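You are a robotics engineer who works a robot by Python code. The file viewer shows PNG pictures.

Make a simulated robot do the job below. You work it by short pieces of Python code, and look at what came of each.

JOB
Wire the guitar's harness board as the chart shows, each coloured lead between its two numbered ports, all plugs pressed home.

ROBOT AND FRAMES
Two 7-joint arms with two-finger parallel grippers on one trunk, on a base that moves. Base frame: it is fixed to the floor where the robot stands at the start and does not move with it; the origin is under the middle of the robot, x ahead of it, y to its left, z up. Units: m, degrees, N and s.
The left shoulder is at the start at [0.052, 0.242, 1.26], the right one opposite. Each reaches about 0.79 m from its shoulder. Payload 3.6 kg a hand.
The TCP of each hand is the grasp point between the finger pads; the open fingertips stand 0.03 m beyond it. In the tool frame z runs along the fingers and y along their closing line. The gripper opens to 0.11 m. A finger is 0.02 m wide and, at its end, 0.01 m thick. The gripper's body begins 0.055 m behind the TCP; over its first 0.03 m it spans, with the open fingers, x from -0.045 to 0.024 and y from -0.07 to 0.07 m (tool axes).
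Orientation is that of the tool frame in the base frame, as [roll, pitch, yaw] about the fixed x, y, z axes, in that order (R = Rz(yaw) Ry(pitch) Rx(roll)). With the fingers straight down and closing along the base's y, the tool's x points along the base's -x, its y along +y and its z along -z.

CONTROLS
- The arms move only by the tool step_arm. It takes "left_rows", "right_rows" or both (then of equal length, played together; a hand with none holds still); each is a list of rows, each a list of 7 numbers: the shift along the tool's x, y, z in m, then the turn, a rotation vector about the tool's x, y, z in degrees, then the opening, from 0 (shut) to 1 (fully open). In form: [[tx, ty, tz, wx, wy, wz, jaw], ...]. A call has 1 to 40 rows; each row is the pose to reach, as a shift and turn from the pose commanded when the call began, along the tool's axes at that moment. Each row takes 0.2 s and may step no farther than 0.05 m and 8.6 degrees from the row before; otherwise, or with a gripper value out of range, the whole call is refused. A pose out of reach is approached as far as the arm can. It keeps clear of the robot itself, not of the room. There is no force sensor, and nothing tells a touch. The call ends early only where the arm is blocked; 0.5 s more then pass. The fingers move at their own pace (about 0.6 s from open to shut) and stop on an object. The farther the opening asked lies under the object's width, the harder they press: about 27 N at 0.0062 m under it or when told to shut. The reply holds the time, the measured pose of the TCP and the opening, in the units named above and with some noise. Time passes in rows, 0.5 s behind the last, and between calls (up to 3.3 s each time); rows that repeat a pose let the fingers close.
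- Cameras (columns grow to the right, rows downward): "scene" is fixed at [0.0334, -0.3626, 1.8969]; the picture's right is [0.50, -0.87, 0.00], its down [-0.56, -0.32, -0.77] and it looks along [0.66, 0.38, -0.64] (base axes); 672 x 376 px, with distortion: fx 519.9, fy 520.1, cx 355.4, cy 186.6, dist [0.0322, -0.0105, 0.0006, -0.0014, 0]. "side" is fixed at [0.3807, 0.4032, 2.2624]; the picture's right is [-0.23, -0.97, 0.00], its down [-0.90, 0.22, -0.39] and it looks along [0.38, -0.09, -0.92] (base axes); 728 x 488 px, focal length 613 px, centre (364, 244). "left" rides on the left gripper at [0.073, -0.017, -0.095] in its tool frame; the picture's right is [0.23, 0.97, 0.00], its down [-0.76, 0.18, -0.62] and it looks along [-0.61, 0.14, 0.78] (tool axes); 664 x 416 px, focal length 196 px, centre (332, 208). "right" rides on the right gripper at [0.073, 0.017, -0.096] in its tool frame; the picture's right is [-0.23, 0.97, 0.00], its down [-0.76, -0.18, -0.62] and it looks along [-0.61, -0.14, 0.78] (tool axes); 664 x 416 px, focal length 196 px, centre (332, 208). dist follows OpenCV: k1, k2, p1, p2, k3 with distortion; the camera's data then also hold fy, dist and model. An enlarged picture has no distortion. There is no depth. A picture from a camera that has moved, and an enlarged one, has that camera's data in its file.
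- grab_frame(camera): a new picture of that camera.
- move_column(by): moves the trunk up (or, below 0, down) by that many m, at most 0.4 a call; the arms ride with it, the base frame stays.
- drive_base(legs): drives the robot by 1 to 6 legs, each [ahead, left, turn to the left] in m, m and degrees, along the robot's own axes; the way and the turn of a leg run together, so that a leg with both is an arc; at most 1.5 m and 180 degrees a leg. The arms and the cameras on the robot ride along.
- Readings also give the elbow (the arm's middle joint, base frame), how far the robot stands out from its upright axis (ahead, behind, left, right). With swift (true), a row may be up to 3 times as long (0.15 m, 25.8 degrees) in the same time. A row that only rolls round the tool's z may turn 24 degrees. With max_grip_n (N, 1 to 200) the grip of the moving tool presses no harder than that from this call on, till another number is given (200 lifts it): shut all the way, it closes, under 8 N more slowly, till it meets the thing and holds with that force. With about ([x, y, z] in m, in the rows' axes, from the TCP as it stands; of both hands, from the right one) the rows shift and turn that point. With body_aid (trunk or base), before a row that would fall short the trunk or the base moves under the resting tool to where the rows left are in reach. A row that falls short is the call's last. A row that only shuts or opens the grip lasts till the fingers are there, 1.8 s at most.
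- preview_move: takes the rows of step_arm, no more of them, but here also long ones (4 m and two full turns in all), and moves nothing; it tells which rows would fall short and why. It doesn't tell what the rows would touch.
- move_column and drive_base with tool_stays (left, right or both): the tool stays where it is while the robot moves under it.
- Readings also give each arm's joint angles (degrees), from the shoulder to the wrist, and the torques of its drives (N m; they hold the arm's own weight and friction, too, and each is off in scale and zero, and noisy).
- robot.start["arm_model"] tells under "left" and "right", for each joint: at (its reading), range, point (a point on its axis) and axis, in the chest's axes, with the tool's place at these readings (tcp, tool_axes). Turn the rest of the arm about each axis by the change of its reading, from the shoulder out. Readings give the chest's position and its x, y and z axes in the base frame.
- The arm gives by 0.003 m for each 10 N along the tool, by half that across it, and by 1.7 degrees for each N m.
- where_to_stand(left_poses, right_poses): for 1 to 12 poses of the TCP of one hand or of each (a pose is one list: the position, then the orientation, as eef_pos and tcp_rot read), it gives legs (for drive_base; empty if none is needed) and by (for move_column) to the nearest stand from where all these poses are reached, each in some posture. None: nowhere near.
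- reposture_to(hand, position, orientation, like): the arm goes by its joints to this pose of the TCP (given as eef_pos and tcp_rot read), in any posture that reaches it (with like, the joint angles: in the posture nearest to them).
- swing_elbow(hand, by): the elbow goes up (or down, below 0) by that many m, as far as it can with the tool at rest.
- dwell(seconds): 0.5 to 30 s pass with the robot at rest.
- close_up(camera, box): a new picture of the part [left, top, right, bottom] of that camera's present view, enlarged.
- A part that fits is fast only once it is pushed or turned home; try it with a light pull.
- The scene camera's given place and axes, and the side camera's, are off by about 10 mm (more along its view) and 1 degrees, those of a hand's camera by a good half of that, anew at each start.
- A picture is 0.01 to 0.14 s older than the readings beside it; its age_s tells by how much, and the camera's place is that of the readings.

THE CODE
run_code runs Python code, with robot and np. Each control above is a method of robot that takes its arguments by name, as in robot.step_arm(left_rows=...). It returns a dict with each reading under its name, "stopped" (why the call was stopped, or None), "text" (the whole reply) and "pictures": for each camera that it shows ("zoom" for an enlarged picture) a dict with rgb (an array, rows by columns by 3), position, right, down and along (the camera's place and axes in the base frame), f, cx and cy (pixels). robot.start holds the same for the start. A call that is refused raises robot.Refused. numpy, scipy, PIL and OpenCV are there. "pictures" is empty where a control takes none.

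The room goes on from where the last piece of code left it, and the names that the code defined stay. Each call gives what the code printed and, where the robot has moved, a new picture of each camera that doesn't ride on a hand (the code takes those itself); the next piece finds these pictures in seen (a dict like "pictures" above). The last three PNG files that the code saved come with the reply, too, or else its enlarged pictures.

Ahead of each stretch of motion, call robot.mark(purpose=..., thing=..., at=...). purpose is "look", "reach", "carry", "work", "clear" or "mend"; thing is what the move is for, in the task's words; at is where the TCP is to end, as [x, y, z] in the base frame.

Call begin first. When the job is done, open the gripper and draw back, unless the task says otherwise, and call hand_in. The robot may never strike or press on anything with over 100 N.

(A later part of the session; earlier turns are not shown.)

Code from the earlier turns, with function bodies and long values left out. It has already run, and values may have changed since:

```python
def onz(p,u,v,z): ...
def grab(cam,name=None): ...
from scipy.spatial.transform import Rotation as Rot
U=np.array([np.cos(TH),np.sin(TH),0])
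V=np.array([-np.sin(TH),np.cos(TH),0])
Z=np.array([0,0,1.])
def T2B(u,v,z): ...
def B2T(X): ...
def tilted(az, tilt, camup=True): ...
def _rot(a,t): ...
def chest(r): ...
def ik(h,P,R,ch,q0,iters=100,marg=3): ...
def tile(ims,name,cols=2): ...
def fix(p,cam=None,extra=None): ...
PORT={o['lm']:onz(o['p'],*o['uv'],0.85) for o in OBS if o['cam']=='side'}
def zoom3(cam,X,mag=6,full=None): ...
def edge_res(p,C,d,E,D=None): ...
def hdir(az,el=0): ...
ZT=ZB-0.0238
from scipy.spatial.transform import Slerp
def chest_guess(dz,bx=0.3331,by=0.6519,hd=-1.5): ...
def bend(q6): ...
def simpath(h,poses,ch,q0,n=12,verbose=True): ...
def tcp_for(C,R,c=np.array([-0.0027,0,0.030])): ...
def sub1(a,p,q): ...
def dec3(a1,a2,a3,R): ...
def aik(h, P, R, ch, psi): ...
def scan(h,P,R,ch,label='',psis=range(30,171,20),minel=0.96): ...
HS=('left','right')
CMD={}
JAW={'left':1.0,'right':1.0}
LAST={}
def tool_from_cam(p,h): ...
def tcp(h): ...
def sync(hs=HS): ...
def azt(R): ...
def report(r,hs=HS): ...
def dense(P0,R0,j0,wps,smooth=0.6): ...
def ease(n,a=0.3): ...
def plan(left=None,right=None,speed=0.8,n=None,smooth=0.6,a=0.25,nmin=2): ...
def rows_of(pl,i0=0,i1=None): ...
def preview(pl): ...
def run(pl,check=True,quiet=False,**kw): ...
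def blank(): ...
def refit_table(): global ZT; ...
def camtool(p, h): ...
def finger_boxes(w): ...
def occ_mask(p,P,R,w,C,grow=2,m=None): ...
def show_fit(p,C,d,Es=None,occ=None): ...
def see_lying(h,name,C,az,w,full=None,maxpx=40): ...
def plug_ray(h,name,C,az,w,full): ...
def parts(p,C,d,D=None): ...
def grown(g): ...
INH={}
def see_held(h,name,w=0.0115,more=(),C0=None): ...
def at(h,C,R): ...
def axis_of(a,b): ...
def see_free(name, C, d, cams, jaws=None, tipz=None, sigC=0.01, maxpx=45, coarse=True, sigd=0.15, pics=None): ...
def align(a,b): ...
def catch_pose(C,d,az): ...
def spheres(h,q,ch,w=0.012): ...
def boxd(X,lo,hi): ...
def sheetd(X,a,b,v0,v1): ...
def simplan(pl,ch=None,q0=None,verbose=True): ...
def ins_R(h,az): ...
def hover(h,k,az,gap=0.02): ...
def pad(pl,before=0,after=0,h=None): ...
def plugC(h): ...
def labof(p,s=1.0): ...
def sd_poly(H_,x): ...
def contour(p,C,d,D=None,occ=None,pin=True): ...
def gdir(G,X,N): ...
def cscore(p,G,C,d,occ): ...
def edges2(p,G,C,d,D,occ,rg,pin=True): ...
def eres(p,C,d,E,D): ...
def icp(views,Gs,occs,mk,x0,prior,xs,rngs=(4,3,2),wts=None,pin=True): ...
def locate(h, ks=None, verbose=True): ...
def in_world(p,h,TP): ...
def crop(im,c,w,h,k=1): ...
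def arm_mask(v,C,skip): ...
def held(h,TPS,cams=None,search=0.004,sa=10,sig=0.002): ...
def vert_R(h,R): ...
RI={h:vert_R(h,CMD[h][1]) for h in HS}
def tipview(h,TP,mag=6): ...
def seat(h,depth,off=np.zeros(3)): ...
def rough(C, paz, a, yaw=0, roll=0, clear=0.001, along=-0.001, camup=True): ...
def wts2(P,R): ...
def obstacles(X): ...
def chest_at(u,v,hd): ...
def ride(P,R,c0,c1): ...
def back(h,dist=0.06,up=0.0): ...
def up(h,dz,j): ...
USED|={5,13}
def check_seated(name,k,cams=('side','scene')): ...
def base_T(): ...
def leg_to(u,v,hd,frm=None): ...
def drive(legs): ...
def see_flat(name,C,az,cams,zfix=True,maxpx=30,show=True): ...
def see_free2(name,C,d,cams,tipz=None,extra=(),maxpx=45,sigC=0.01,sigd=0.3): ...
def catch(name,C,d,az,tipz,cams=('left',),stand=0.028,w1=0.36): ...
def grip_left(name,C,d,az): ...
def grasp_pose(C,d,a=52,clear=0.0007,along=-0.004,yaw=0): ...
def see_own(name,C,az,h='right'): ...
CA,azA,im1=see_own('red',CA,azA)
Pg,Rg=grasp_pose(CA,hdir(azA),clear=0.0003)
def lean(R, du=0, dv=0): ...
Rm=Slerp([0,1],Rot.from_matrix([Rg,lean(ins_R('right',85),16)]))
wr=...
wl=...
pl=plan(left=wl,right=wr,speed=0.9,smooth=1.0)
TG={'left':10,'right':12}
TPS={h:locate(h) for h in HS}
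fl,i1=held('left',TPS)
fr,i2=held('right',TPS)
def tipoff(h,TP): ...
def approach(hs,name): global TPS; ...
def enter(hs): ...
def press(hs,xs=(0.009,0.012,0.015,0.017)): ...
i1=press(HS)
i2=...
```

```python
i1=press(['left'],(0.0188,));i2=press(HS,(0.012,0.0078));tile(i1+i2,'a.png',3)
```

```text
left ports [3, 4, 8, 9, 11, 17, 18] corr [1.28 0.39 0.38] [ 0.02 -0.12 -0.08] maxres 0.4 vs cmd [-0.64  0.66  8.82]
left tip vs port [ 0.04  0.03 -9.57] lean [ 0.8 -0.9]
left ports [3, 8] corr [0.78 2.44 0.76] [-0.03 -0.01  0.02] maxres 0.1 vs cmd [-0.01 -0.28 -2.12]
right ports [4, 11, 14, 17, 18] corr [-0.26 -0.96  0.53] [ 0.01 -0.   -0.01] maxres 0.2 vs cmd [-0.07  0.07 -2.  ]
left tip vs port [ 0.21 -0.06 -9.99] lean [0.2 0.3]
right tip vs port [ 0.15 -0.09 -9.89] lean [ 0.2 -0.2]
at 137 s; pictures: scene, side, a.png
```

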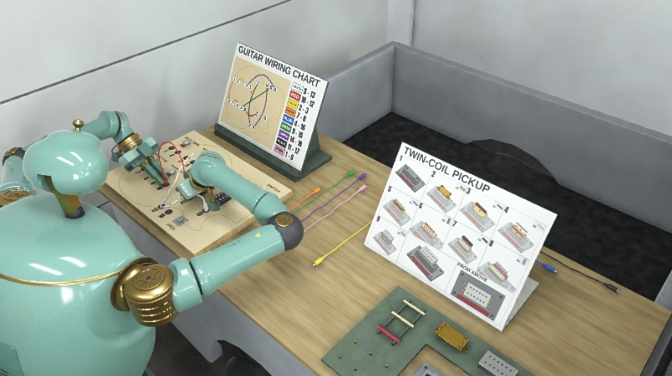

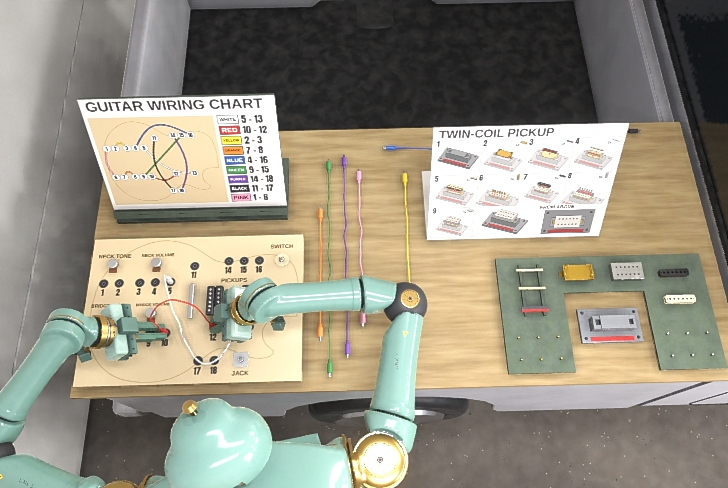

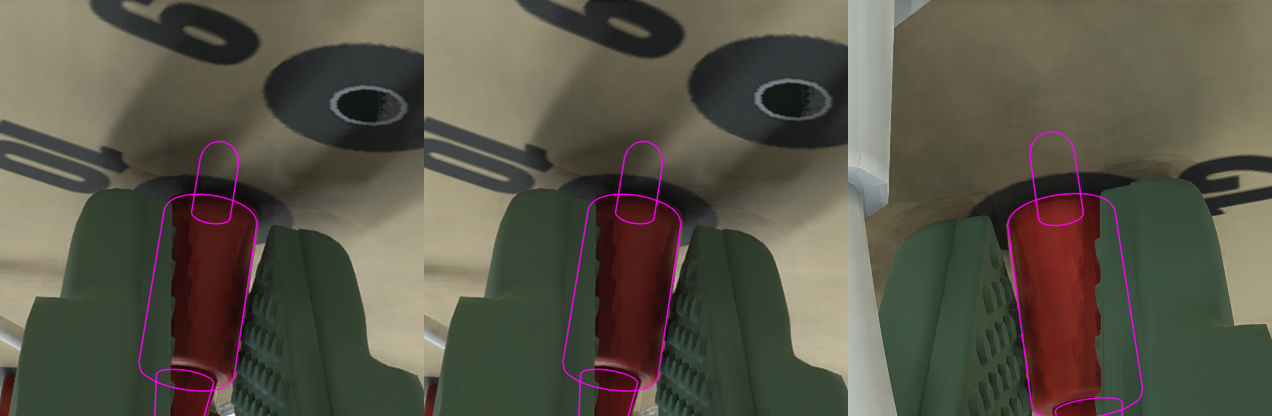

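```python
def simdrive(q,frm,to,n=12):
    frm=np.array(frm,float);L=leg_to(*to,frm=frm);best={}
    for s in np.linspace(0,1,n+1):
        th=np.radians(L[2])*s;M=np.array([[np.sin(th),-(1-np.cos(th))],[1-np.cos(th),np.sin(th)]])/th if abs(th)>1e-6 else np.eye(2)
        p=frm[:2]+_rot(Z,np.radians(frm[2]))[:2,:2]@M@np.array(L[:2])*s;ch=chest_at(*p,frm[2]+L[2]*s)
        for h in HS:
            X,rr,nm=spheres(h,q[h+'_joint angles'],ch,0.03)
            for k,d in obstacles(X).items():
                d=d-rr;j=np.argmin(d);kk=h[0]+'-'+k
                if d[j]<0.1 and(kk not in best or d[j]<best[kk][0]):best[kk]=(round(float(d[j]),3),nm[j],round(s,2))
    print('drive',np.round(L,3),best)
ST_BLK=(0.257,-0.09,57);chK=chest_at(*ST_BLK)
BLK=T2B(1.1655,-0.2595,ZT+.006)
Pg,Rg=rough(BLK,-89.5,20,28,7);print('wrist',B2T(Pg-Rg[:,2]*.19),azt(Rg))
PRt,RRt=ride(T2B(1.03,-.17,1.29),tilted(-15,80),chK,chest(LAST));print(B2T(PRt),azt(RRt))
PLt,RLt=T2B(.62,.95,1.10),tilted(-60,38,False)
wl=[(*back('left',0.03),0.24,2),(back('left',0.07,0.03)[0],CMD['left'][1],0.24),(PLt,RLt,0.4)]
wr=[(*back('right',0.025),0.24,2),(back('right',0.06,0.05)[0],CMD['right'][1],0.24),(T2B(.80,.45,1.13),tilted(5,58)),(PRt,RRt,0.33)]
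JAW.update(left=0.22,right=0.22);pl=plan(left=wl,right=wr,speed=0.9);JAW.update(left=0,right=0);q,b=simplan(pl);simdrive(q,base_T(),ST_BLK)
sv=dict(CMD)
for h,(P,R) in(('left',(PLt,RLt)),('right',(PRt,RRt))):CMD[h]=ride(P,R,chest(LAST),chK)
w1=[(T2B(1.13,-.255,1.13),tilted(-35,48)),(Pg+Z*.06,Rg),(Pg,Rg)]
q2,_=simplan(plan(right=w1),chK,q);CMD['right']=(Pg,Rg);sI=INH['right'];INH['right']=(Rg.T@(BLK-Pg)*[1,0,1],np.array([np.sin(np.radians(70)),0,np.cos(np.radians(70))]))
w2=[at('right',T2B(1.16,-.26,.95),Rg),at('right',T2B(1.16,-.265,1.12),tilted(-45,48)),at('right',T2B(1.16,-.265,1.29),tilted(-30,80)),at('right',T2B(1.155,-.265,1.39),tilted(-28,95)),at('right',T2B(.93,-.25,1.52),tilted(-35,102))]
q3,_=simplan(plan(right=w2),chK,q2);simdrive(q3,ST_BLK,(0.19,0.60,10))
CMD.update(sv);INH['right']=sI;blank()
```

```text
wrist [ 1.1078 -0.2047  1.0886] (np.float64(-43.0), np.float64(21.1))
[0.6485 0.0324 1.2871] (np.float64(-62.3), np.float64(79.9))
rows 40 {'l arm-board': (0.093, 'fore', 1), 'arms': (0.082, 'finger', 'finger', 0)}
   left [ 115   62  -56  112  153 -107   25] err 0.0001 margin (11, 5) elbow [0.39 1.2  1.07]
   right [ 125   87  -45  101   66 -130 -103] err 0.0001 margin (20, 4) elbow [0.44 0.14 1.07]
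   plug distance [0.11 0.11 0.11 0.12 0.13 0.14 0.16 0.18 0.2  0.22 0.24 0.27 0.29 0.31
 0.33 0.36 0.38 0.4  0.42 0.45 0.47 0.49 0.51 0.53 0.56 0.59 0.63 0.67
 0.71 0.75 0.79 0.82 0.86 0.88 0.91 0.93 0.94 0.94 0.95 0.95]
drive [-0.359 -0.679 47.2  ] {'r-tray': (0.074, 'upper', np.float64(1.0)), 'r-cab': (0.091, 'upper', np.float64(1.0))}
rows 17 {'r-poster': (0.03, 'wrist', 10), 'r-cab': (0.072, 'cam', 15), 'r-tray': (0.065, 'upper', 15)}
   right [  97   84  -60   39   91 -107  -74] err 0.0001 margin (31, 6) elbow [ 0.82 -0.23  1.04]
rows 27 {'r-poster': (0.025, 'fore', 6), 'r-cab': (0.072, 'cam', 0), 'r-tray': (0.065, 'upper', 0)}
   right [ 160   59  -53   82   18 -117 -142] err 0.0002 margin (10, 1) elbow [ 0.8  -0.17  1.19]
drive [  0.334   0.63  -47.   ] {}
at 137 s; pictures: a.png
```

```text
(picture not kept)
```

```python
def release(wl,wr,name,j=0.22,speed=0.9):
    W={h:w for h,w in(('left',wl),('right',wr)) if w}
    for h in W:JAW[h]=j;CMD[h]=(CMD[h][0]-Z*0.001,CMD[h][1])
    pl=plan(**W,speed=speed)
    for h in W:pl[h]=[(*CMD[h],j)]*2+pl[h];CMD[h]=(CMD[h][0]+Z*0.001,CMD[h][1])
    robot.mark(purpose='clear',thing=name+' lead',at=list(list(W.values())[-1][-1][0]))
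    return run(pl)
r=release(wl,wr,'red');USED|={10,12}
ims=check_seated('red',10)+check_seated('red',12)
if r:
    robot.mark(purpose='reach',thing='black lead',at=list(T2B(1.03,-.17,1.29)))
    r=drive([leg_to(0.254,-0.09,56.5)])
ims+=check_seated('white',13)
tile([np.hstack(ims),np.hstack([zoom3('side',T2B(.71,.85,.92),2.8)['rgb'][50:428,80:620],zoom3('scene',T2B(.70,.85,.94),4)['rgb']])],'a.png',1)
```

```text
left [0.6162 0.9509 1.0978] (np.float64(-59.5), np.float64(38.4)) w 0.0442 dev [-3.8  0.9 -2.2] mm 0.50 deg q [ 114   63  -54  113  153 -107   25] el [0.39 1.21 1.07]
right [0.6488 0.0325 1.2846] (np.float64(-62.2), np.float64(79.6)) w 0.0353 dev [ 0.3  0.1 -2.5] mm 0.37 deg q [ 122   87  -42  101   66 -131 -103] el [0.44 0.14 1.07]
red 10 proud mm 0.22 lean [0.8 0. ] [70, 74] 0.26
red 12 proud mm 0.12 lean [0.4 0. ] [74, 60] 0.18
left [0.3353 0.4168 1.0993] (np.float64(-11.2), np.float64(38.0)) w 0.0442  q [ 115   62  -55  112  153 -108   26] el [-0.01  0.41  1.07]
right [ 1.0416 -0.1735  1.2857] (np.float64(-14.1), np.float64(79.7)) w 0.0353  q [ 122   87  -42  101   66 -130 -103] el [ 0.82 -0.26  1.07]
base [ 0.2682 -0.1009 58.    ] 151.7
white 13 proud mm 0.04 lean [-0.4  0.9] [80, 72] 0.18
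at 152 s; pictures: scene, side, a.png
```

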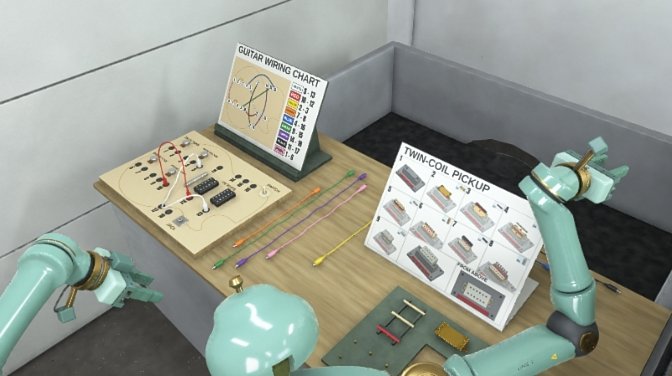

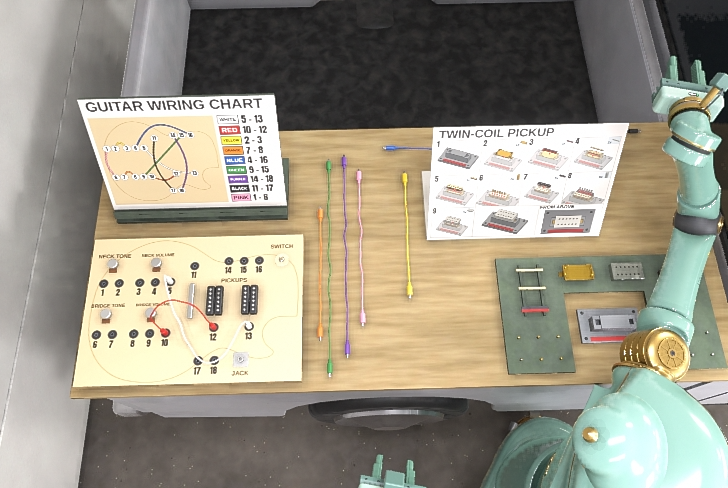

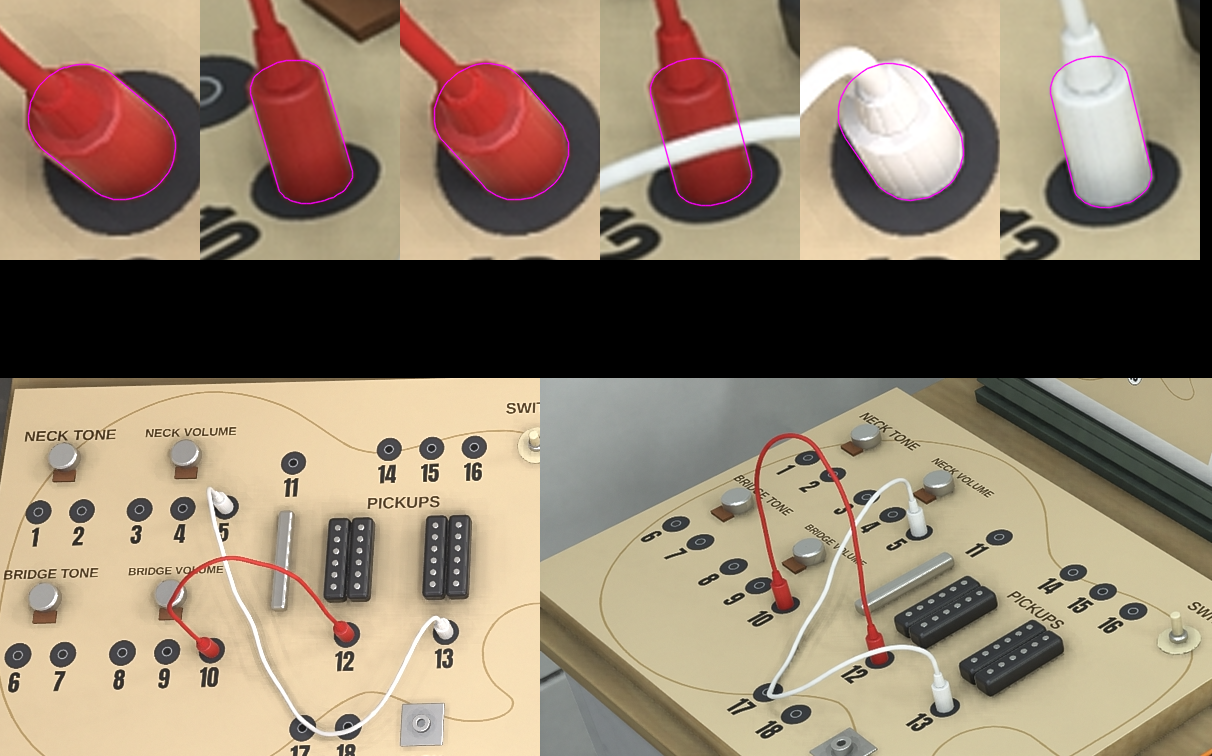

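```python
Pg,Rg=rough(BLK,-89.5,18,24,5)
wr=[(T2B(1.13,-.265,1.13),tilted(-35,48)),(Pg+Z*.06,Rg),(Pg+Z*.025,Rg,0.33)]
pl=plan(right=wr);q,b=simplan(pl);simplan(plan(right=wr[:2]+[(Pg,Rg)]))
robot.mark(purpose='reach',thing='black lead',at=list(Pg))
if b['r-poster'][0]>0.02 and b['r-cab'][0]>0.02:
    r=run(pl)
    if r:
        CK,azK,im=see_own('black',BLK,np.radians(-89.5));tile([im,grab('right')['rgb']],'a.png')
```

```text
rows 17 {'r-poster': (0.035, 'fore', 11), 'r-cab': (0.067, 'upper', 5), 'r-tray': (0.066, 'upper', 16)}
   right [ 103   81  -54   36   88 -119  -68] err 0.0002 margin (29, 6) elbow [ 0.84 -0.22  1.05]
rows 18 {'r-poster': (0.035, 'fore', 11), 'r-cab': (0.067, 'upper', 5), 'r-tray': (0.064, 'upper', 16)}
   right [  96   83  -56   38   93 -114  -68] err 0.0002 margin (29, 6) elbow [ 0.84 -0.23  1.04]
right [ 1.1597 -0.2508  0.9374] (np.float64(-50.4), np.float64(18.6)) w 0.0353 dev [0.1 0.6 1.5] mm 0.08 deg q [  99   80  -46   35   85 -121  -68] el [ 0.84 -0.22  1.05]
black lying [ 1.1667 -0.2608  0.8841] shift [ 1.2 -1.3  0. ] az -89.9 grow 0.03 [95] 0.2
at 155 s; pictures: scene, side, a.png
```

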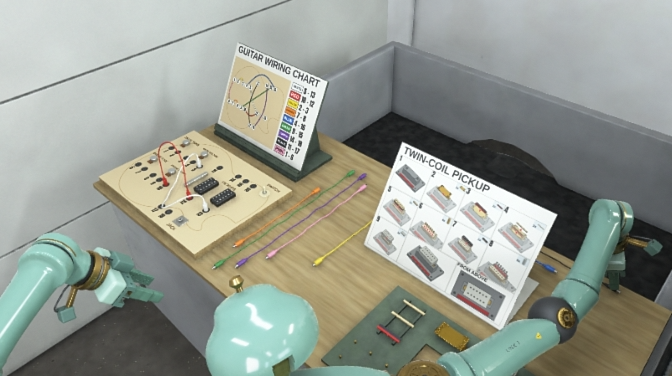

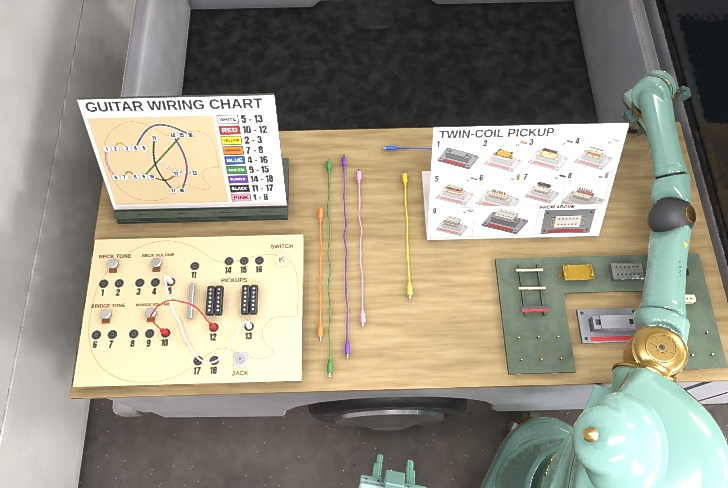

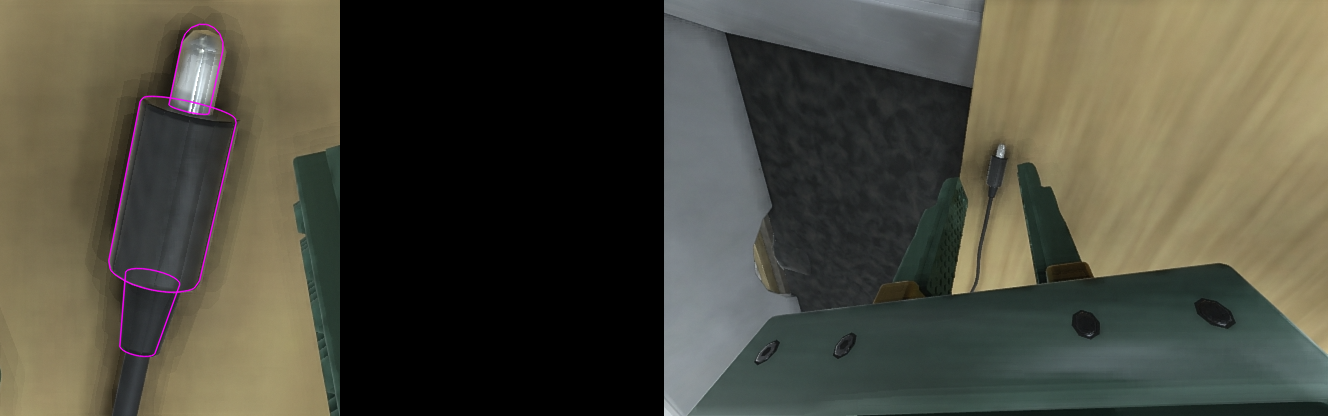

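```python
CMD['right']=tcp('right')
Pg,Rg=rough(CK,-89.9,18,24,5,clear=0.001,along=-0.001)
pl=plan(right=[(Pg,Rg,0.28)],n=4);pl['right']+=[(Pg,Rg,0.)]
r=run(pl,check=False)
INH['right']=(Rg.T@(CK-Pg)*[1,0,1],np.array([np.sin(np.radians(72)),0,np.cos(np.radians(72))]));print(INH['right'])
TPS={h:tcp(h) for h in HS};fr,i1=held('right',TPS,cams=['right']);tile(i1[:1]+[zoom3('right',CK,4)['rgb']],'a.png')
w2=[at('right',T2B(1.163,-.262,.95),Rg),at('right',T2B(1.16,-.27,1.12),tilted(-45,48)),at('right',T2B(1.16,-.265,1.29),tilted(-30,80)),at('right',T2B(1.157,-.265,1.335),tilted(-29,88))+(None,1.5),at('right',T2B(1.155,-.255,1.39),tilted(-28,95))+(None,4),at('right',T2B(1.10,-.255,1.46),tilted(-30,99))+(None,1.5),at('right',T2B(.95,-.25,1.52),tilted(-35,102))+(None,1.5)]
pl=plan(right=w2,speed=0.95,smooth=0.8,a=0.15);q,b=simplan(pl)
```

```text
right [ 1.1608 -0.2535  0.9103] (np.float64(-51.2), np.float64(18.8)) w 0.0106 dev [-0.1 -0.9 -0.6] mm 0.17 deg q [  92   82  -47   37   89 -115  -68] el [ 0.84 -0.22  1.04]
(array([0.001 , 0.    , 0.0286]), array([0.9511, 0.    , 0.309 ]))
right held: own view [ 0.87 -0.14] 71.5 all [ 0.87 -0.14] 71.5 c [ 1.9 -0.  28.9] ['right'] [60] rms 0.61 sd [0.14 0.48] 1.4
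rows 28 {'r-poster': (0.029, 'fore', 4), 'r-cab': (0.07, 'cam', 0), 'r-tray': (0.063, 'upper', 0)}
   right [ 156   57  -48   81   13 -114 -144] err 0.0001 margin (14, 1) elbow [ 0.81 -0.16  1.19]
at 157 s; pictures: scene, side, a.png
```

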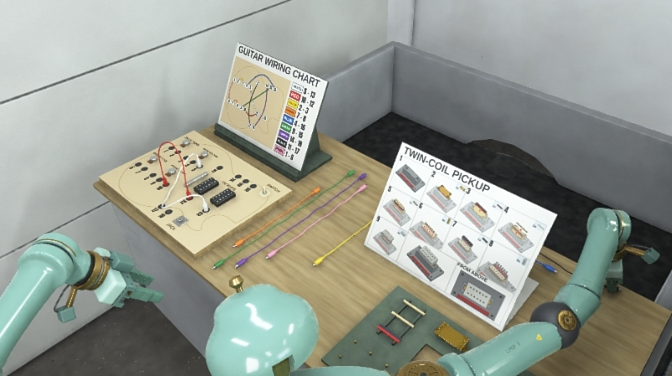

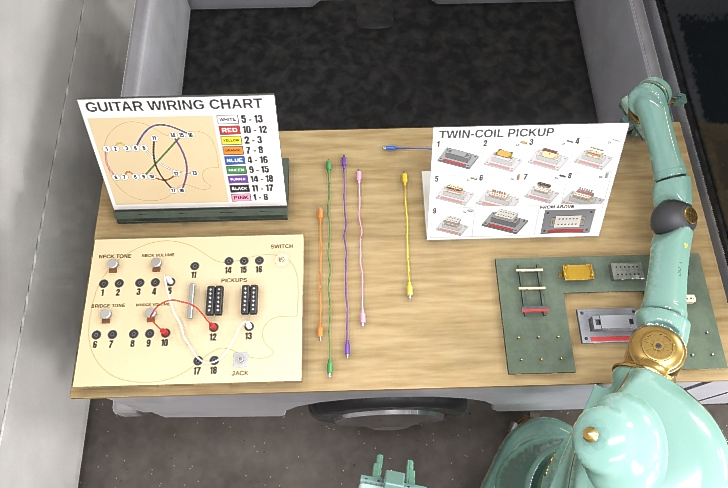

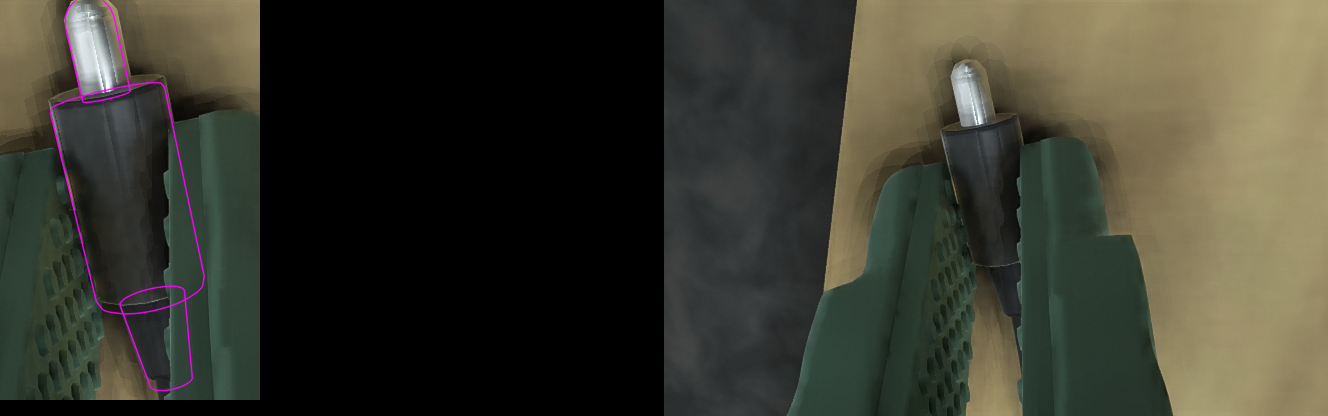

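```python
INH['right']=(np.array([0.0025,0,0.0288]),fr[1])
robot.mark(purpose='carry',thing='black lead',at=list(T2B(.66,.44,1.37)))
r=run(pl)
im=zoom3('scene',T2B(.98,-.22,1.05),2)['rgb'];p=grab('side')['rgb'][:378,400:]
tile([im,p],'a.png')
```

```text
right [ 0.9259 -0.2366  1.5106] (np.float64(-35.0), np.float64(101.9)) w 0.0105 dev [-1.4 -2.5 -2.4] mm 0.09 deg q [ 156   57  -48   81   13 -114 -144] el [ 0.81 -0.16  1.19]
at 165 s; pictures: scene, side, a.png
```

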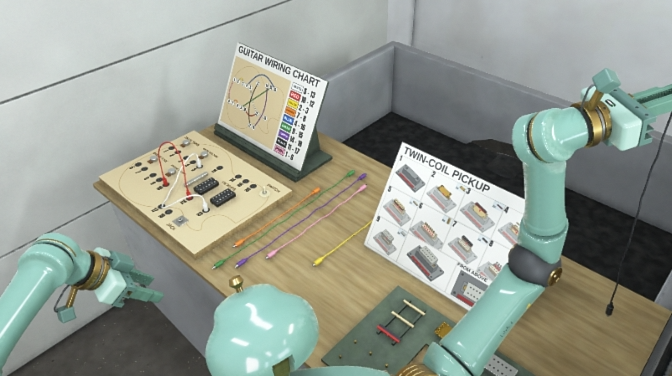

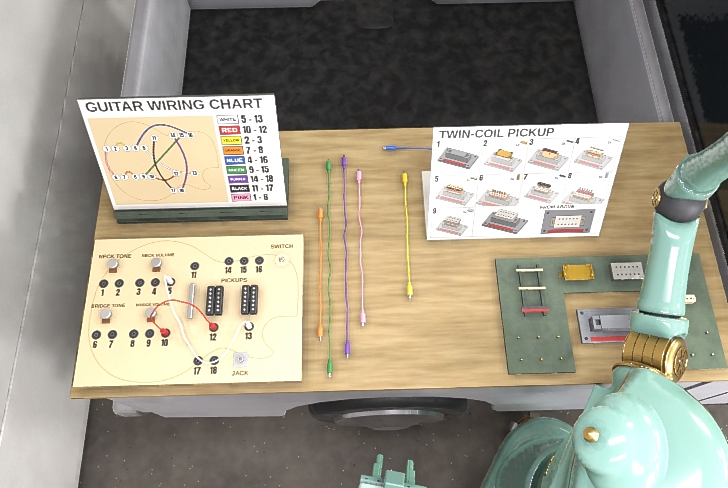

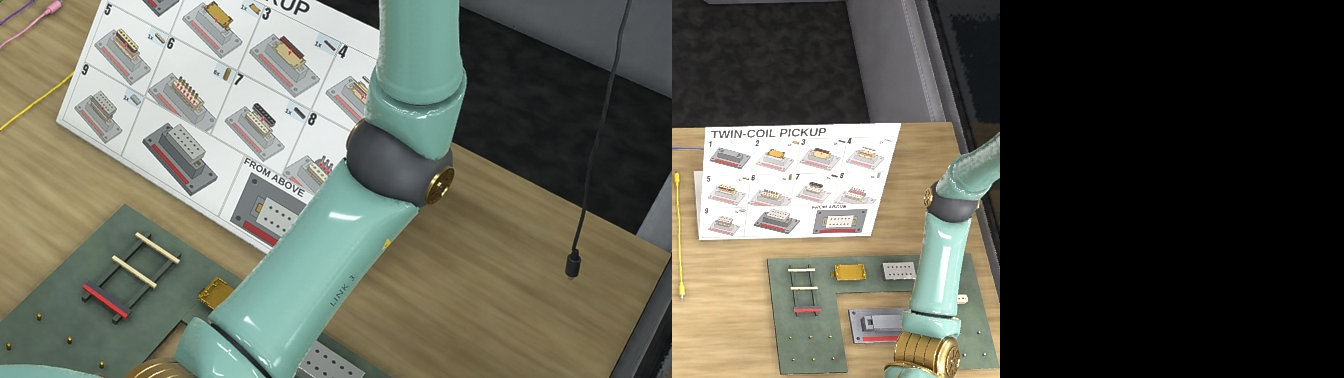

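```python
r=drive([leg_to(0.19,0.615,10)]);print(B2T(plugC('right')))
def loops(X):
    return np.min([np.linalg.norm(X-np.array(p),axis=-1) for p in LOOPS],0)
LOOPS=[(.655,.908,.96),(.655,.905,1.02),(.657,.88,1.06),(.658,.85,1.07),(.66,.82,1.05),(.661,.80,1.0),(.661,.80,.95)]
_ob2=obstacles
def obstacles(X):
    o=_ob2(X);o['loops']=loops(X);return o
wr=[at('right',T2B(.65,.16,1.47),tilted(-45,95)),at('right',T2B(.68,.28,1.364),tilted(-15,86)),at('right',T2B(.665,.455,1.369),tilted(5,85),)+(None,2.0)]
wl=[(T2B(.63,.80,1.15),tilted(-70,38,False),0.4),(T2B(.63,.62,1.08),tilted(-75,38,False),0.4),(T2B(.63,.53,1.0),tilted(-75,38,False),0.4)]
pl=plan(right=wr,left=wl,speed=0.75,smooth=0.8);q,b=simplan(pl)
scan('left',T2B(.64,.44,.92),tilted(-72,42,False),chest(LAST),'catch',psis=range(80,141,10))
```

```text
left [0.6375 0.8948 1.099 ] (np.float64(-60.1), np.float64(37.9)) w 0.0442  q [ 115   62  -55  112  153 -108   25] el [0.41 1.15 1.07]
right [0.5382 0.0211 1.5103] (np.float64(-83.7), np.float64(102.1)) w 0.0105  q [ 156   57  -48   81   13 -114 -144] el [0.52 0.16 1.19]
base [0.2045 0.6046 9.3   ] 173.9
[ 0.5413 -0.0064  1.5188]
rows 27 {'l-loops': (-0.001, 'finger', 0), 'arms': (-0.043, 'box', 'upper', 26)}
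   left [112   7 -72 110 111 -84  46] err 0.0002 margin (9, 5) elbow [0.6  0.92 1.06]
   right [ 119  -22    4  121   36 -163 -130] err 0.0592 margin (1, 2) elbow [0.63 0.54 1.12]
   plug distance [0.99 0.99 0.97 0.94 0.91 0.86 0.81 0.77 0.72 0.68 0.63 0.59 0.55 0.51
 0.47 0.44 0.42 0.41 0.39 0.39 0.38 0.39 0.39 0.39 0.39 0.4  0.4 ]
catch
    1  90:110,-5,-87,100,-124,64,-166 100:117,-5,-93,100,-117,54,-160 110:125,-6,-98,100,-110,45,-156 120:132,-8,-104,100,-102,36,-152 130:139,-10,-110,100,-94,27,-149 140:146,-13,-115,100,-83,17,-149
    -1  80:102,-6,-81,100,88,-73,48 90:110,-5,-87,100,90,-64,48 100:117,-5,-93,100,91,-54,48 110:125,-6,-98,100,93,-45,47 120:132,-8,-104,100,95,-36,46 130:139,-10,-110,100,99,-27,44 140:146,-13,-115,100,105,-17,39
at 176 s; pictures: scene, side
```

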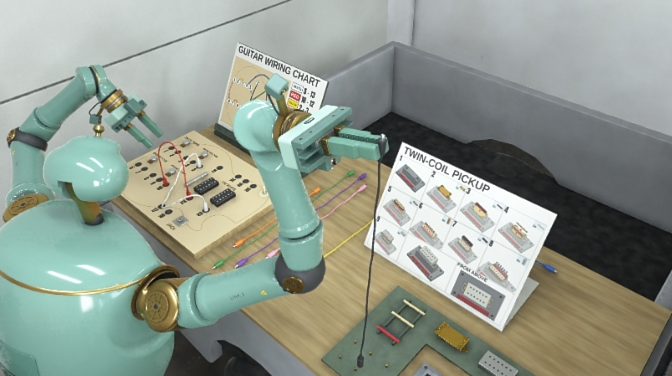

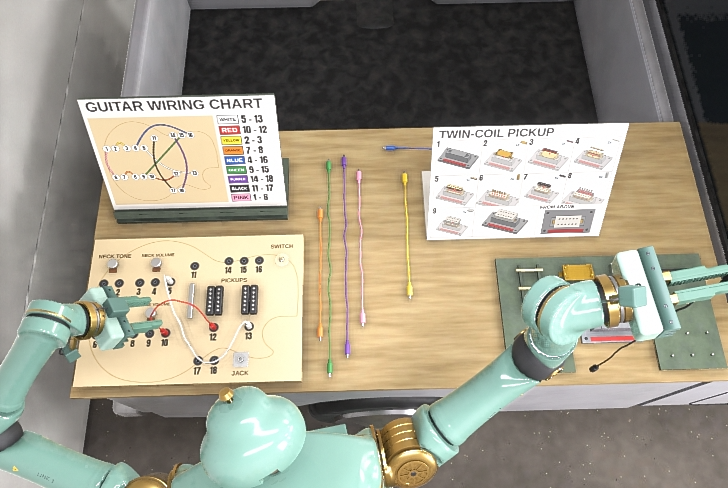

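```python
wl=[(T2B(.60,.87,1.16),tilted(-65,38,False),0.4),(T2B(.62,.66,1.12),tilted(-75,38,False),0.4),(T2B(.63,.53,1.0),tilted(-75,38,False),0.4)]
for a1,a2,a3,t in[(-35,10,35,98),(-25,20,40,98),(-45,0,25,95)]:
    wr=[at('right',T2B(.67,.10,1.47),tilted(a1,t)),at('right',T2B(.69,.28,1.368),tilted(a2,t)),at('right',T2B(.66,.455,1.373),tilted(a3,t),)+(None,2.0)]
    pl=plan(right=wr,left=wl,speed=0.8,smooth=0.8);q,b=simplan(pl)
blank()
```

```text
rows 30 {'l-loops': (-0.001, 'finger', 0)}
   left [112   7 -72 110 111 -84  46] err 0.0001 margin (3, 5) elbow [0.6  0.92 1.06]
   right [ 119   27   -1  125  115 -144  -89] err 0.0002 margin (1, 6) elbow [0.66 0.29 1.11]
   plug distance [0.99 0.99 0.98 0.97 0.95 0.92 0.89 0.86 0.83 0.79 0.76 0.71 0.67 0.62
 0.58 0.53 0.49 0.46 0.44 0.42 0.4  0.39 0.39 0.39 0.39 0.39 0.4  0.4
 0.4  0.4 ]
rows 32 {'l-loops': (-0.001, 'finger', 0)}
   left [112   7 -72 110 111 -84  46] err 0.0002 margin (3, 5) elbow [0.6  0.92 1.06]
   right [ 117   31   -1  123  112 -131  -98] err 0.0001 margin (14, 1) elbow [0.65 0.27 1.1 ]
   plug distance [0.99 0.99 0.98 0.97 0.96 0.93 0.91 0.88 0.85 0.83 0.8  0.77 0.73 0.69
 0.64 0.6  0.56 0.51 0.48 0.45 0.43 0.41 0.4  0.39 0.39 0.39 0.39 0.39
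 0.4  0.4  0.4  0.4 ]
rows 28 {'l-loops': (-0.001, 'finger', 0), 'arms': (-0.047, 'box', 'upper', 27)}
   left [112   7 -72 110 111 -84  46] err 0.0002 margin (3, 5) elbow [0.6  0.92 1.06]
   right [ 118  -22   16  129   64 -163 -126] err 0.058 margin (1, 2) elbow [0.63 0.54 1.11]
   plug distance [0.99 0.99 0.98 0.96 0.93 0.9  0.86 0.83 0.79 0.74 0.7  0.65 0.6  0.56
 0.51 0.48 0.45 0.42 0.41 0.4  0.39 0.39 0.39 0.39 0.4  0.4  0.4  0.4 ]
at 176 s; pictures: a.png
```

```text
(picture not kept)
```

```python
def hangcheck(pl,L,i0=0):
    q=np.array(LAST['right_joint angles'],float);ch=chest(LAST);o=[]
    for P,R,j in pl['right']:
        q,e,el=ik('right',P,R,ch,q,iters=30,marg=1);X,rr,nm=spheres('right',q,ch);A=B2T(P+R@INH['right'][0]);k=[i for i in range(10) if A[2]-L<X[i,2]<A[2]]
        o.append(min([np.hypot(*(X[i,:2]-A[:2]))-rr[i] for i in k]+[1]))
    print('lead to right arm',np.round(o[i0:],2));return min(o[i0:])
wr=[at('right',T2B(.71,.10,1.47),tilted(-22,98)),at('right',T2B(.73,.27,1.368),tilted(20,98)),at('right',T2B(.66,.455,1.373),tilted(40,98),)+(None,2.0)]
pl=plan(right=wr,left=wl,speed=0.8,smooth=0.8);q,b=simplan(pl);hc=hangcheck(pl,0.5)
robot.mark(purpose='carry',thing='black lead',at=list(wr[-1][0]))
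if hc>0.04 and b['arms'][0]>0.03:
    r=run(pl);C=T2B(.66,.42,.90);pz=zoom3('left',C,3);tile([pz['rgb'],zoom3('scene',C,4)['rgb']],'a.png',2)
else:blank()
```

```text
rows 33 {'l-loops': (-0.001, 'finger', 0), 'r-tray': (0.092, 'upper', 19)}
   left [112   7 -72 110 111 -84  46] err 0.0002 margin (3, 5) elbow [0.6  0.92 1.06]
   right [ 118   43   -9  123  108 -113 -104] err 0.0002 margin (14, 1) elbow [0.63 0.21 1.1 ]
   plug distance [0.99 0.99 0.98 0.97 0.96 0.94 0.91 0.89 0.86 0.84 0.81 0.78 0.75 0.71
 0.67 0.62 0.58 0.54 0.5  0.47 0.44 0.43 0.41 0.4  0.39 0.39 0.39 0.39
 0.39 0.4  0.4  0.4  0.4 ]
lead to right arm [0.11 0.11 0.11 0.11 0.1  0.1  0.1  0.09 0.09 0.09 0.1  0.1  0.1  0.1
 0.09 0.09 0.1  0.11 0.11 0.12 0.13 0.13 0.14 0.14 0.15 0.15 0.15 0.15
 0.15 0.15 0.15 0.15 0.15]
left [0.6304 0.5289 0.9998] (np.float64(-74.8), np.float64(37.8)) w 0.0442 dev [ 0.4 -1.1 -0.2] mm 0.20 deg q [112   6 -72 110 111 -84  45] el [0.6  0.92 1.07]
right [0.6378 0.4372 1.3676] (np.float64(39.8), np.float64(97.8)) w 0.0105 dev [-0.6  0.3  1.1] mm 0.44 deg q [ 119   44  -11  123  108 -111 -104] el [0.62 0.21 1.1 ]
at 185 s; pictures: scene, side, a.png
```

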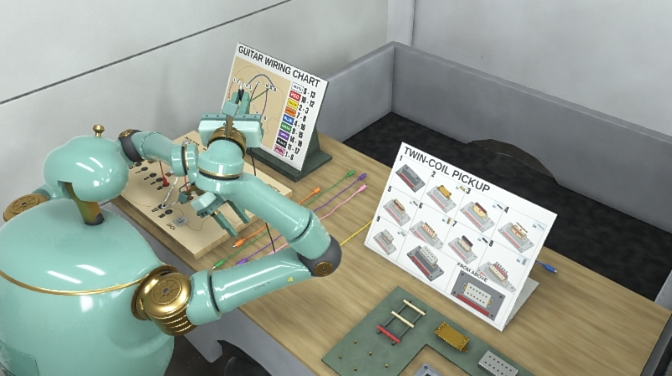

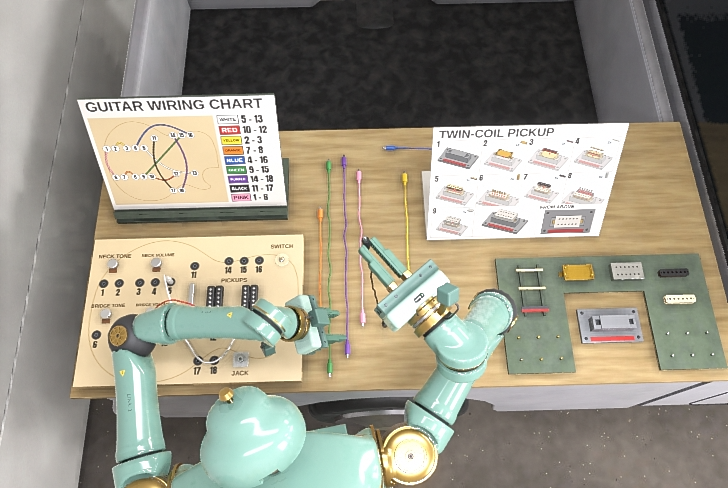

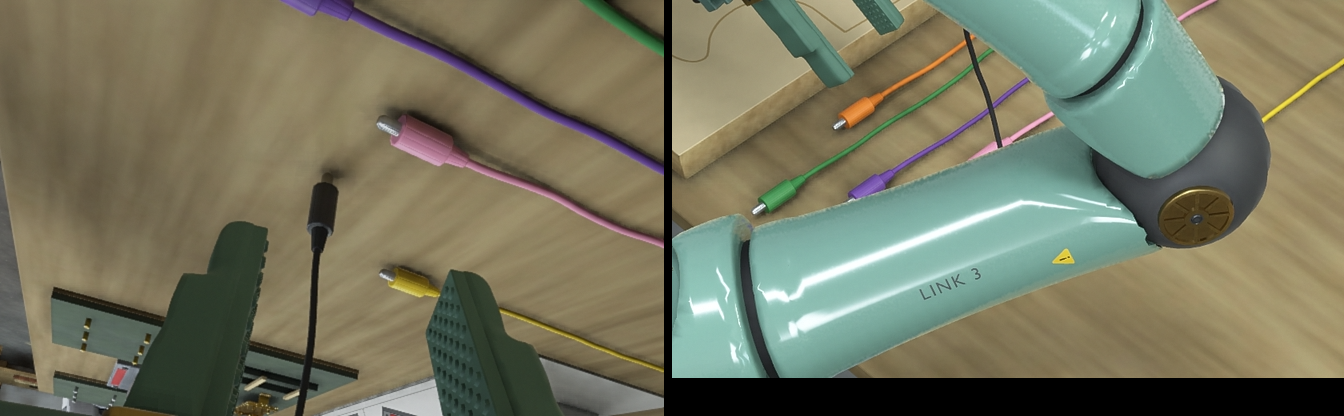

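```python
tip=onz(fix(pz),329,176,ZT);print(B2T(tip))
CB,dB,i0=see_free2('black',tip+Z*.02,-Z,['left'],tipz=ZT)
CB,dB,i1=catch('black',CB,dB,-70,ZT);tile(i0+i1,'a.png',2)
```

```text
[0.6598 0.4096 0.8781]
black free [0.6585 0.4131 0.8991] lean u,v [-1.7  2.1] grow -0.08 [52] 0.16
   refined [0.6586 0.4125 0.8989] lean [-1.4  0.6] [98] 0.59 sd [0.1 0.5 0.3] [0.4 1.2]
{'l arm-table': (0.108, 'upper', 3), 'l arm-board': (0.084, 'upper', 3), 'l-chart': (0.282, 'body', 2), 'l-poster': (0.236, 'finger', 3), 'l-wall': (0.46, 'upper', 0), 'l-cab': (0.81, 'finger', 3), 'l-tray': (0.275, 'finger', 3), 'l-loops': (0.0, 'upper', 1), 'arms': (0.137, 'body', 'upper', 3)}
left [0.6451 0.4535 0.9421] (np.float64(-71.4), np.float64(36.8)) w 0.0402 dev [ 1.5 -2.7 -0.7] mm 0.33 deg q [108  -7 -79  98  99 -79  50] el [0.61 0.85 1.04]
black free [0.6579 0.4156 0.899 ] lean u,v [ 1.4 -7. ] grow 0.01 [52] 0.25
   refined [0.6581 0.4151 0.8987] lean [ 1.6 -7.9] [98] 0.32 sd [0.1 0.4 0.2] [0.3 0.5]
at 187 s; pictures: scene, side, a.png
```

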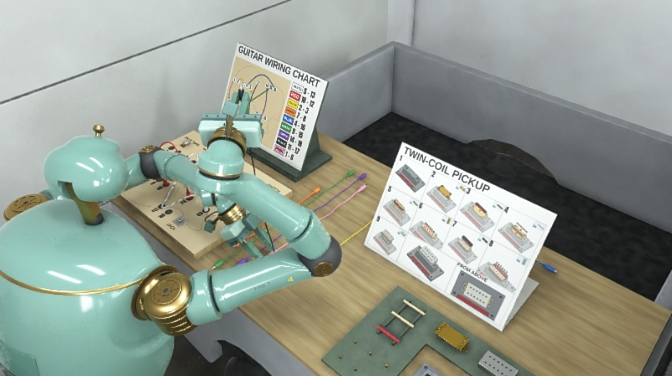

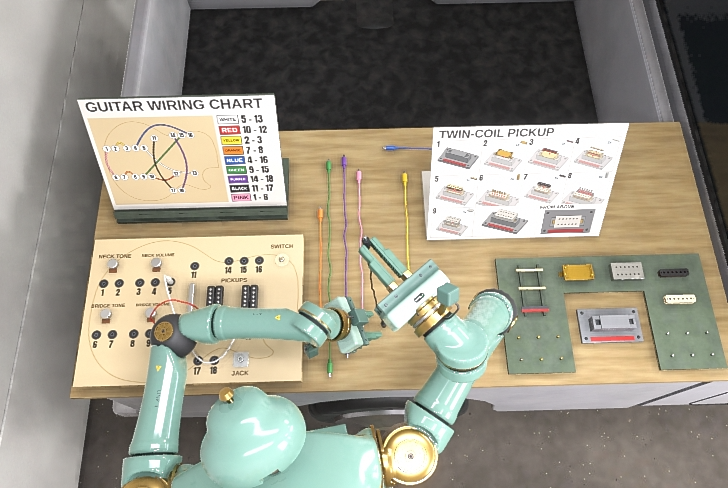

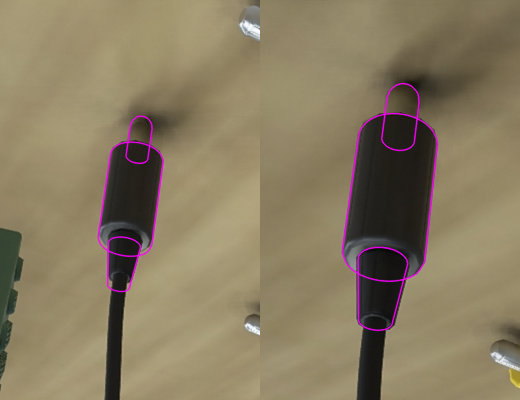

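```python
r=robot.swing_elbow(hand='left',by=0.10);report(r,['left'])
CB,dB,i1=see_free2('black',CB,dB,['left'],tipz=ZT)
tipB=CB+dB*0.0185;dB=axis_of(dB@U/-dB[2],dB@V/-dB[2]+0.055);CB=tipB-dB*0.0185
r=grip_left('black',CB,dB,-70)
TPS={h:tcp(h) for h in HS};fl,i2=held('left',TPS,cams=['left']);tile(i1+i2[:1],'a.png',4);INH['left']=fl
AL=T2B(.975,.415,ZT+.0065);Rlay=tilted(-15,18)
wr=[at('right',T2B(.78,.43,1.22),tilted(15,72)),at('right',T2B(.93,.415,.99),tilted(-10,32)),at('right',AL+Z*.02,Rlay)+(None,1.5),at('right',AL,Rlay)+(None,3)]
wl=[at('left',T2B(.655,.43,.93),ins_R('left',-70)),at('left',T2B(.64,.50,.93),ins_R('left',-72)),at('left',T2B(.635,.515,.918),ins_R('left',-72))]
CMD['right']=((tcp('right')[0]+CMD['right'][0])/2,CMD['right'][1])
pl=plan(right=wr,left=wl,speed=0.85,smooth=0.8);n=len(pl['right']);pl['left']=pad(plan(left=wl,n=9)['left'],2,n-11,'left');q,b=simplan(pl)
```

```text
left [0.6453 0.4536 0.9416] (np.float64(-71.5), np.float64(36.9)) w 0.0402 dev [ 1.7 -2.6 -1.2] mm 0.32 deg q [129  -6 -97  98 107 -52  43] el [0.58 0.85 1.14]
black free [0.6576 0.4184 0.899 ] lean u,v [ 0.9 -6. ] grow -0.03 [48] 0.21
   refined [0.6579 0.4177 0.8984] lean [ 1.9 -8.5] [98] 0.47 sd [0.1 0.4 0.2] [0.3 0.4]
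left [0.6493 0.4365 0.9197] (np.float64(-70.2), np.float64(43.7)) w 0.011 dev [-1.9  1.3  1.9] mm 0.10 deg q [ 125   -7 -100   99   90  -44   51] el [0.59 0.84 1.12]
left held: own view [0.79 1.15] 34.2 all [0.79 1.15] 34.2 c [-0.8 -0.1 29. ] ['left'] [65] rms 0.77 sd [0.13 0.58] 0.9
rows 22 {'l arm-board': (0.093, 'wrist', 0), 'l-loops': (0.028, 'upper', 1), 'r arm-table': (0.067, 'upper', 20), 'r-poster': (0.052, 'body', 21), 'r-tray': (0.088, 'upper', 11)}
   left [131   7 -98 112 108 -53  42] err 0.0001 margin (15, 2) elbow [0.58 0.92 1.15]
   right [  97   30  -54   63   96 -124  -90] err 0.0001 margin (17, 4) elbow [0.67 0.3  1.  ]
   plug distance [0.48 0.47 0.46 0.43 0.39 0.36 0.33 0.32 0.31 0.31 0.3  0.3  0.31 0.31
 0.32 0.33 0.34 0.35 0.35 0.36 0.36 0.36]
at 190 s; pictures: scene, side, a.png
```

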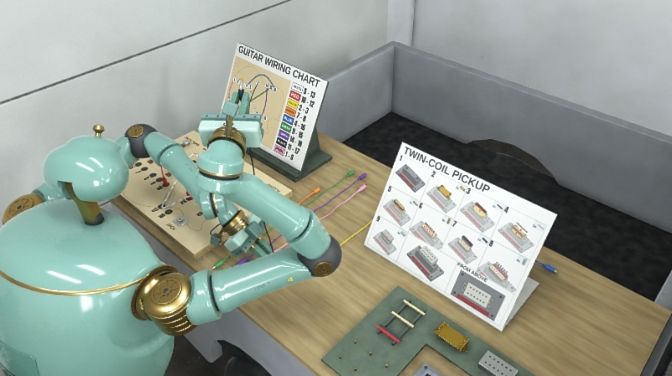

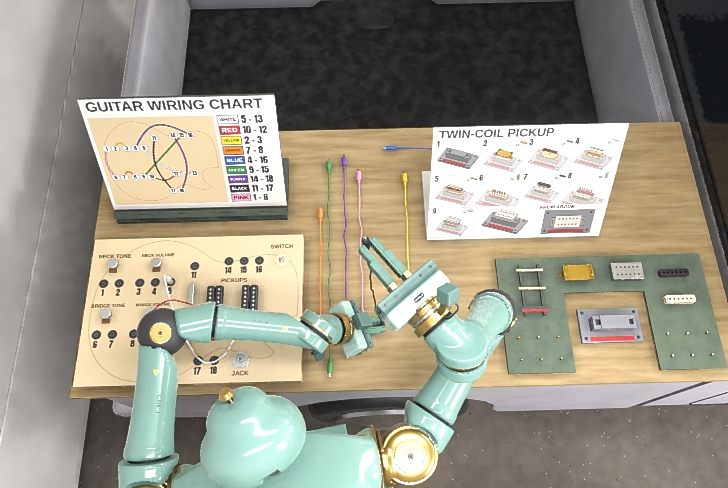

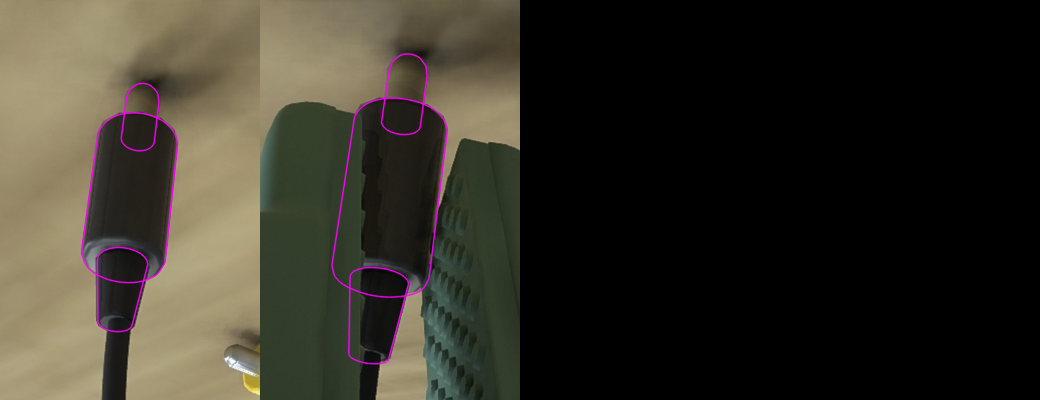

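```python
robot.mark(purpose='carry',thing='black lead: lay its plug down for the slanted grip',at=list(wr[-1][0]))
r=run(pl)
tile([zoom3('side',T2B(.81,.47,.9),3)['rgb'][36:452],zoom3('scene',T2B(.81,.45,.9),3)['rgb']],'a.png',2)
```

```text
left [0.6272 0.5341 0.941 ] (np.float64(-72.1), np.float64(34.4)) w 0.011 dev [-2.6  2.9 -0.6] mm 0.54 deg q [131   8 -98 113 108 -53  43] el [0.58 0.92 1.16]
right [0.9657 0.4178 0.9116] (np.float64(-14.4), np.float64(18.1)) w 0.0105 dev [ 1.6 -0.1  0.4] mm 0.21 deg q [  97   30  -55   63   96 -123  -91] el [0.67 0.3  1.  ]
at 194 s; pictures: scene, side, a.png
```

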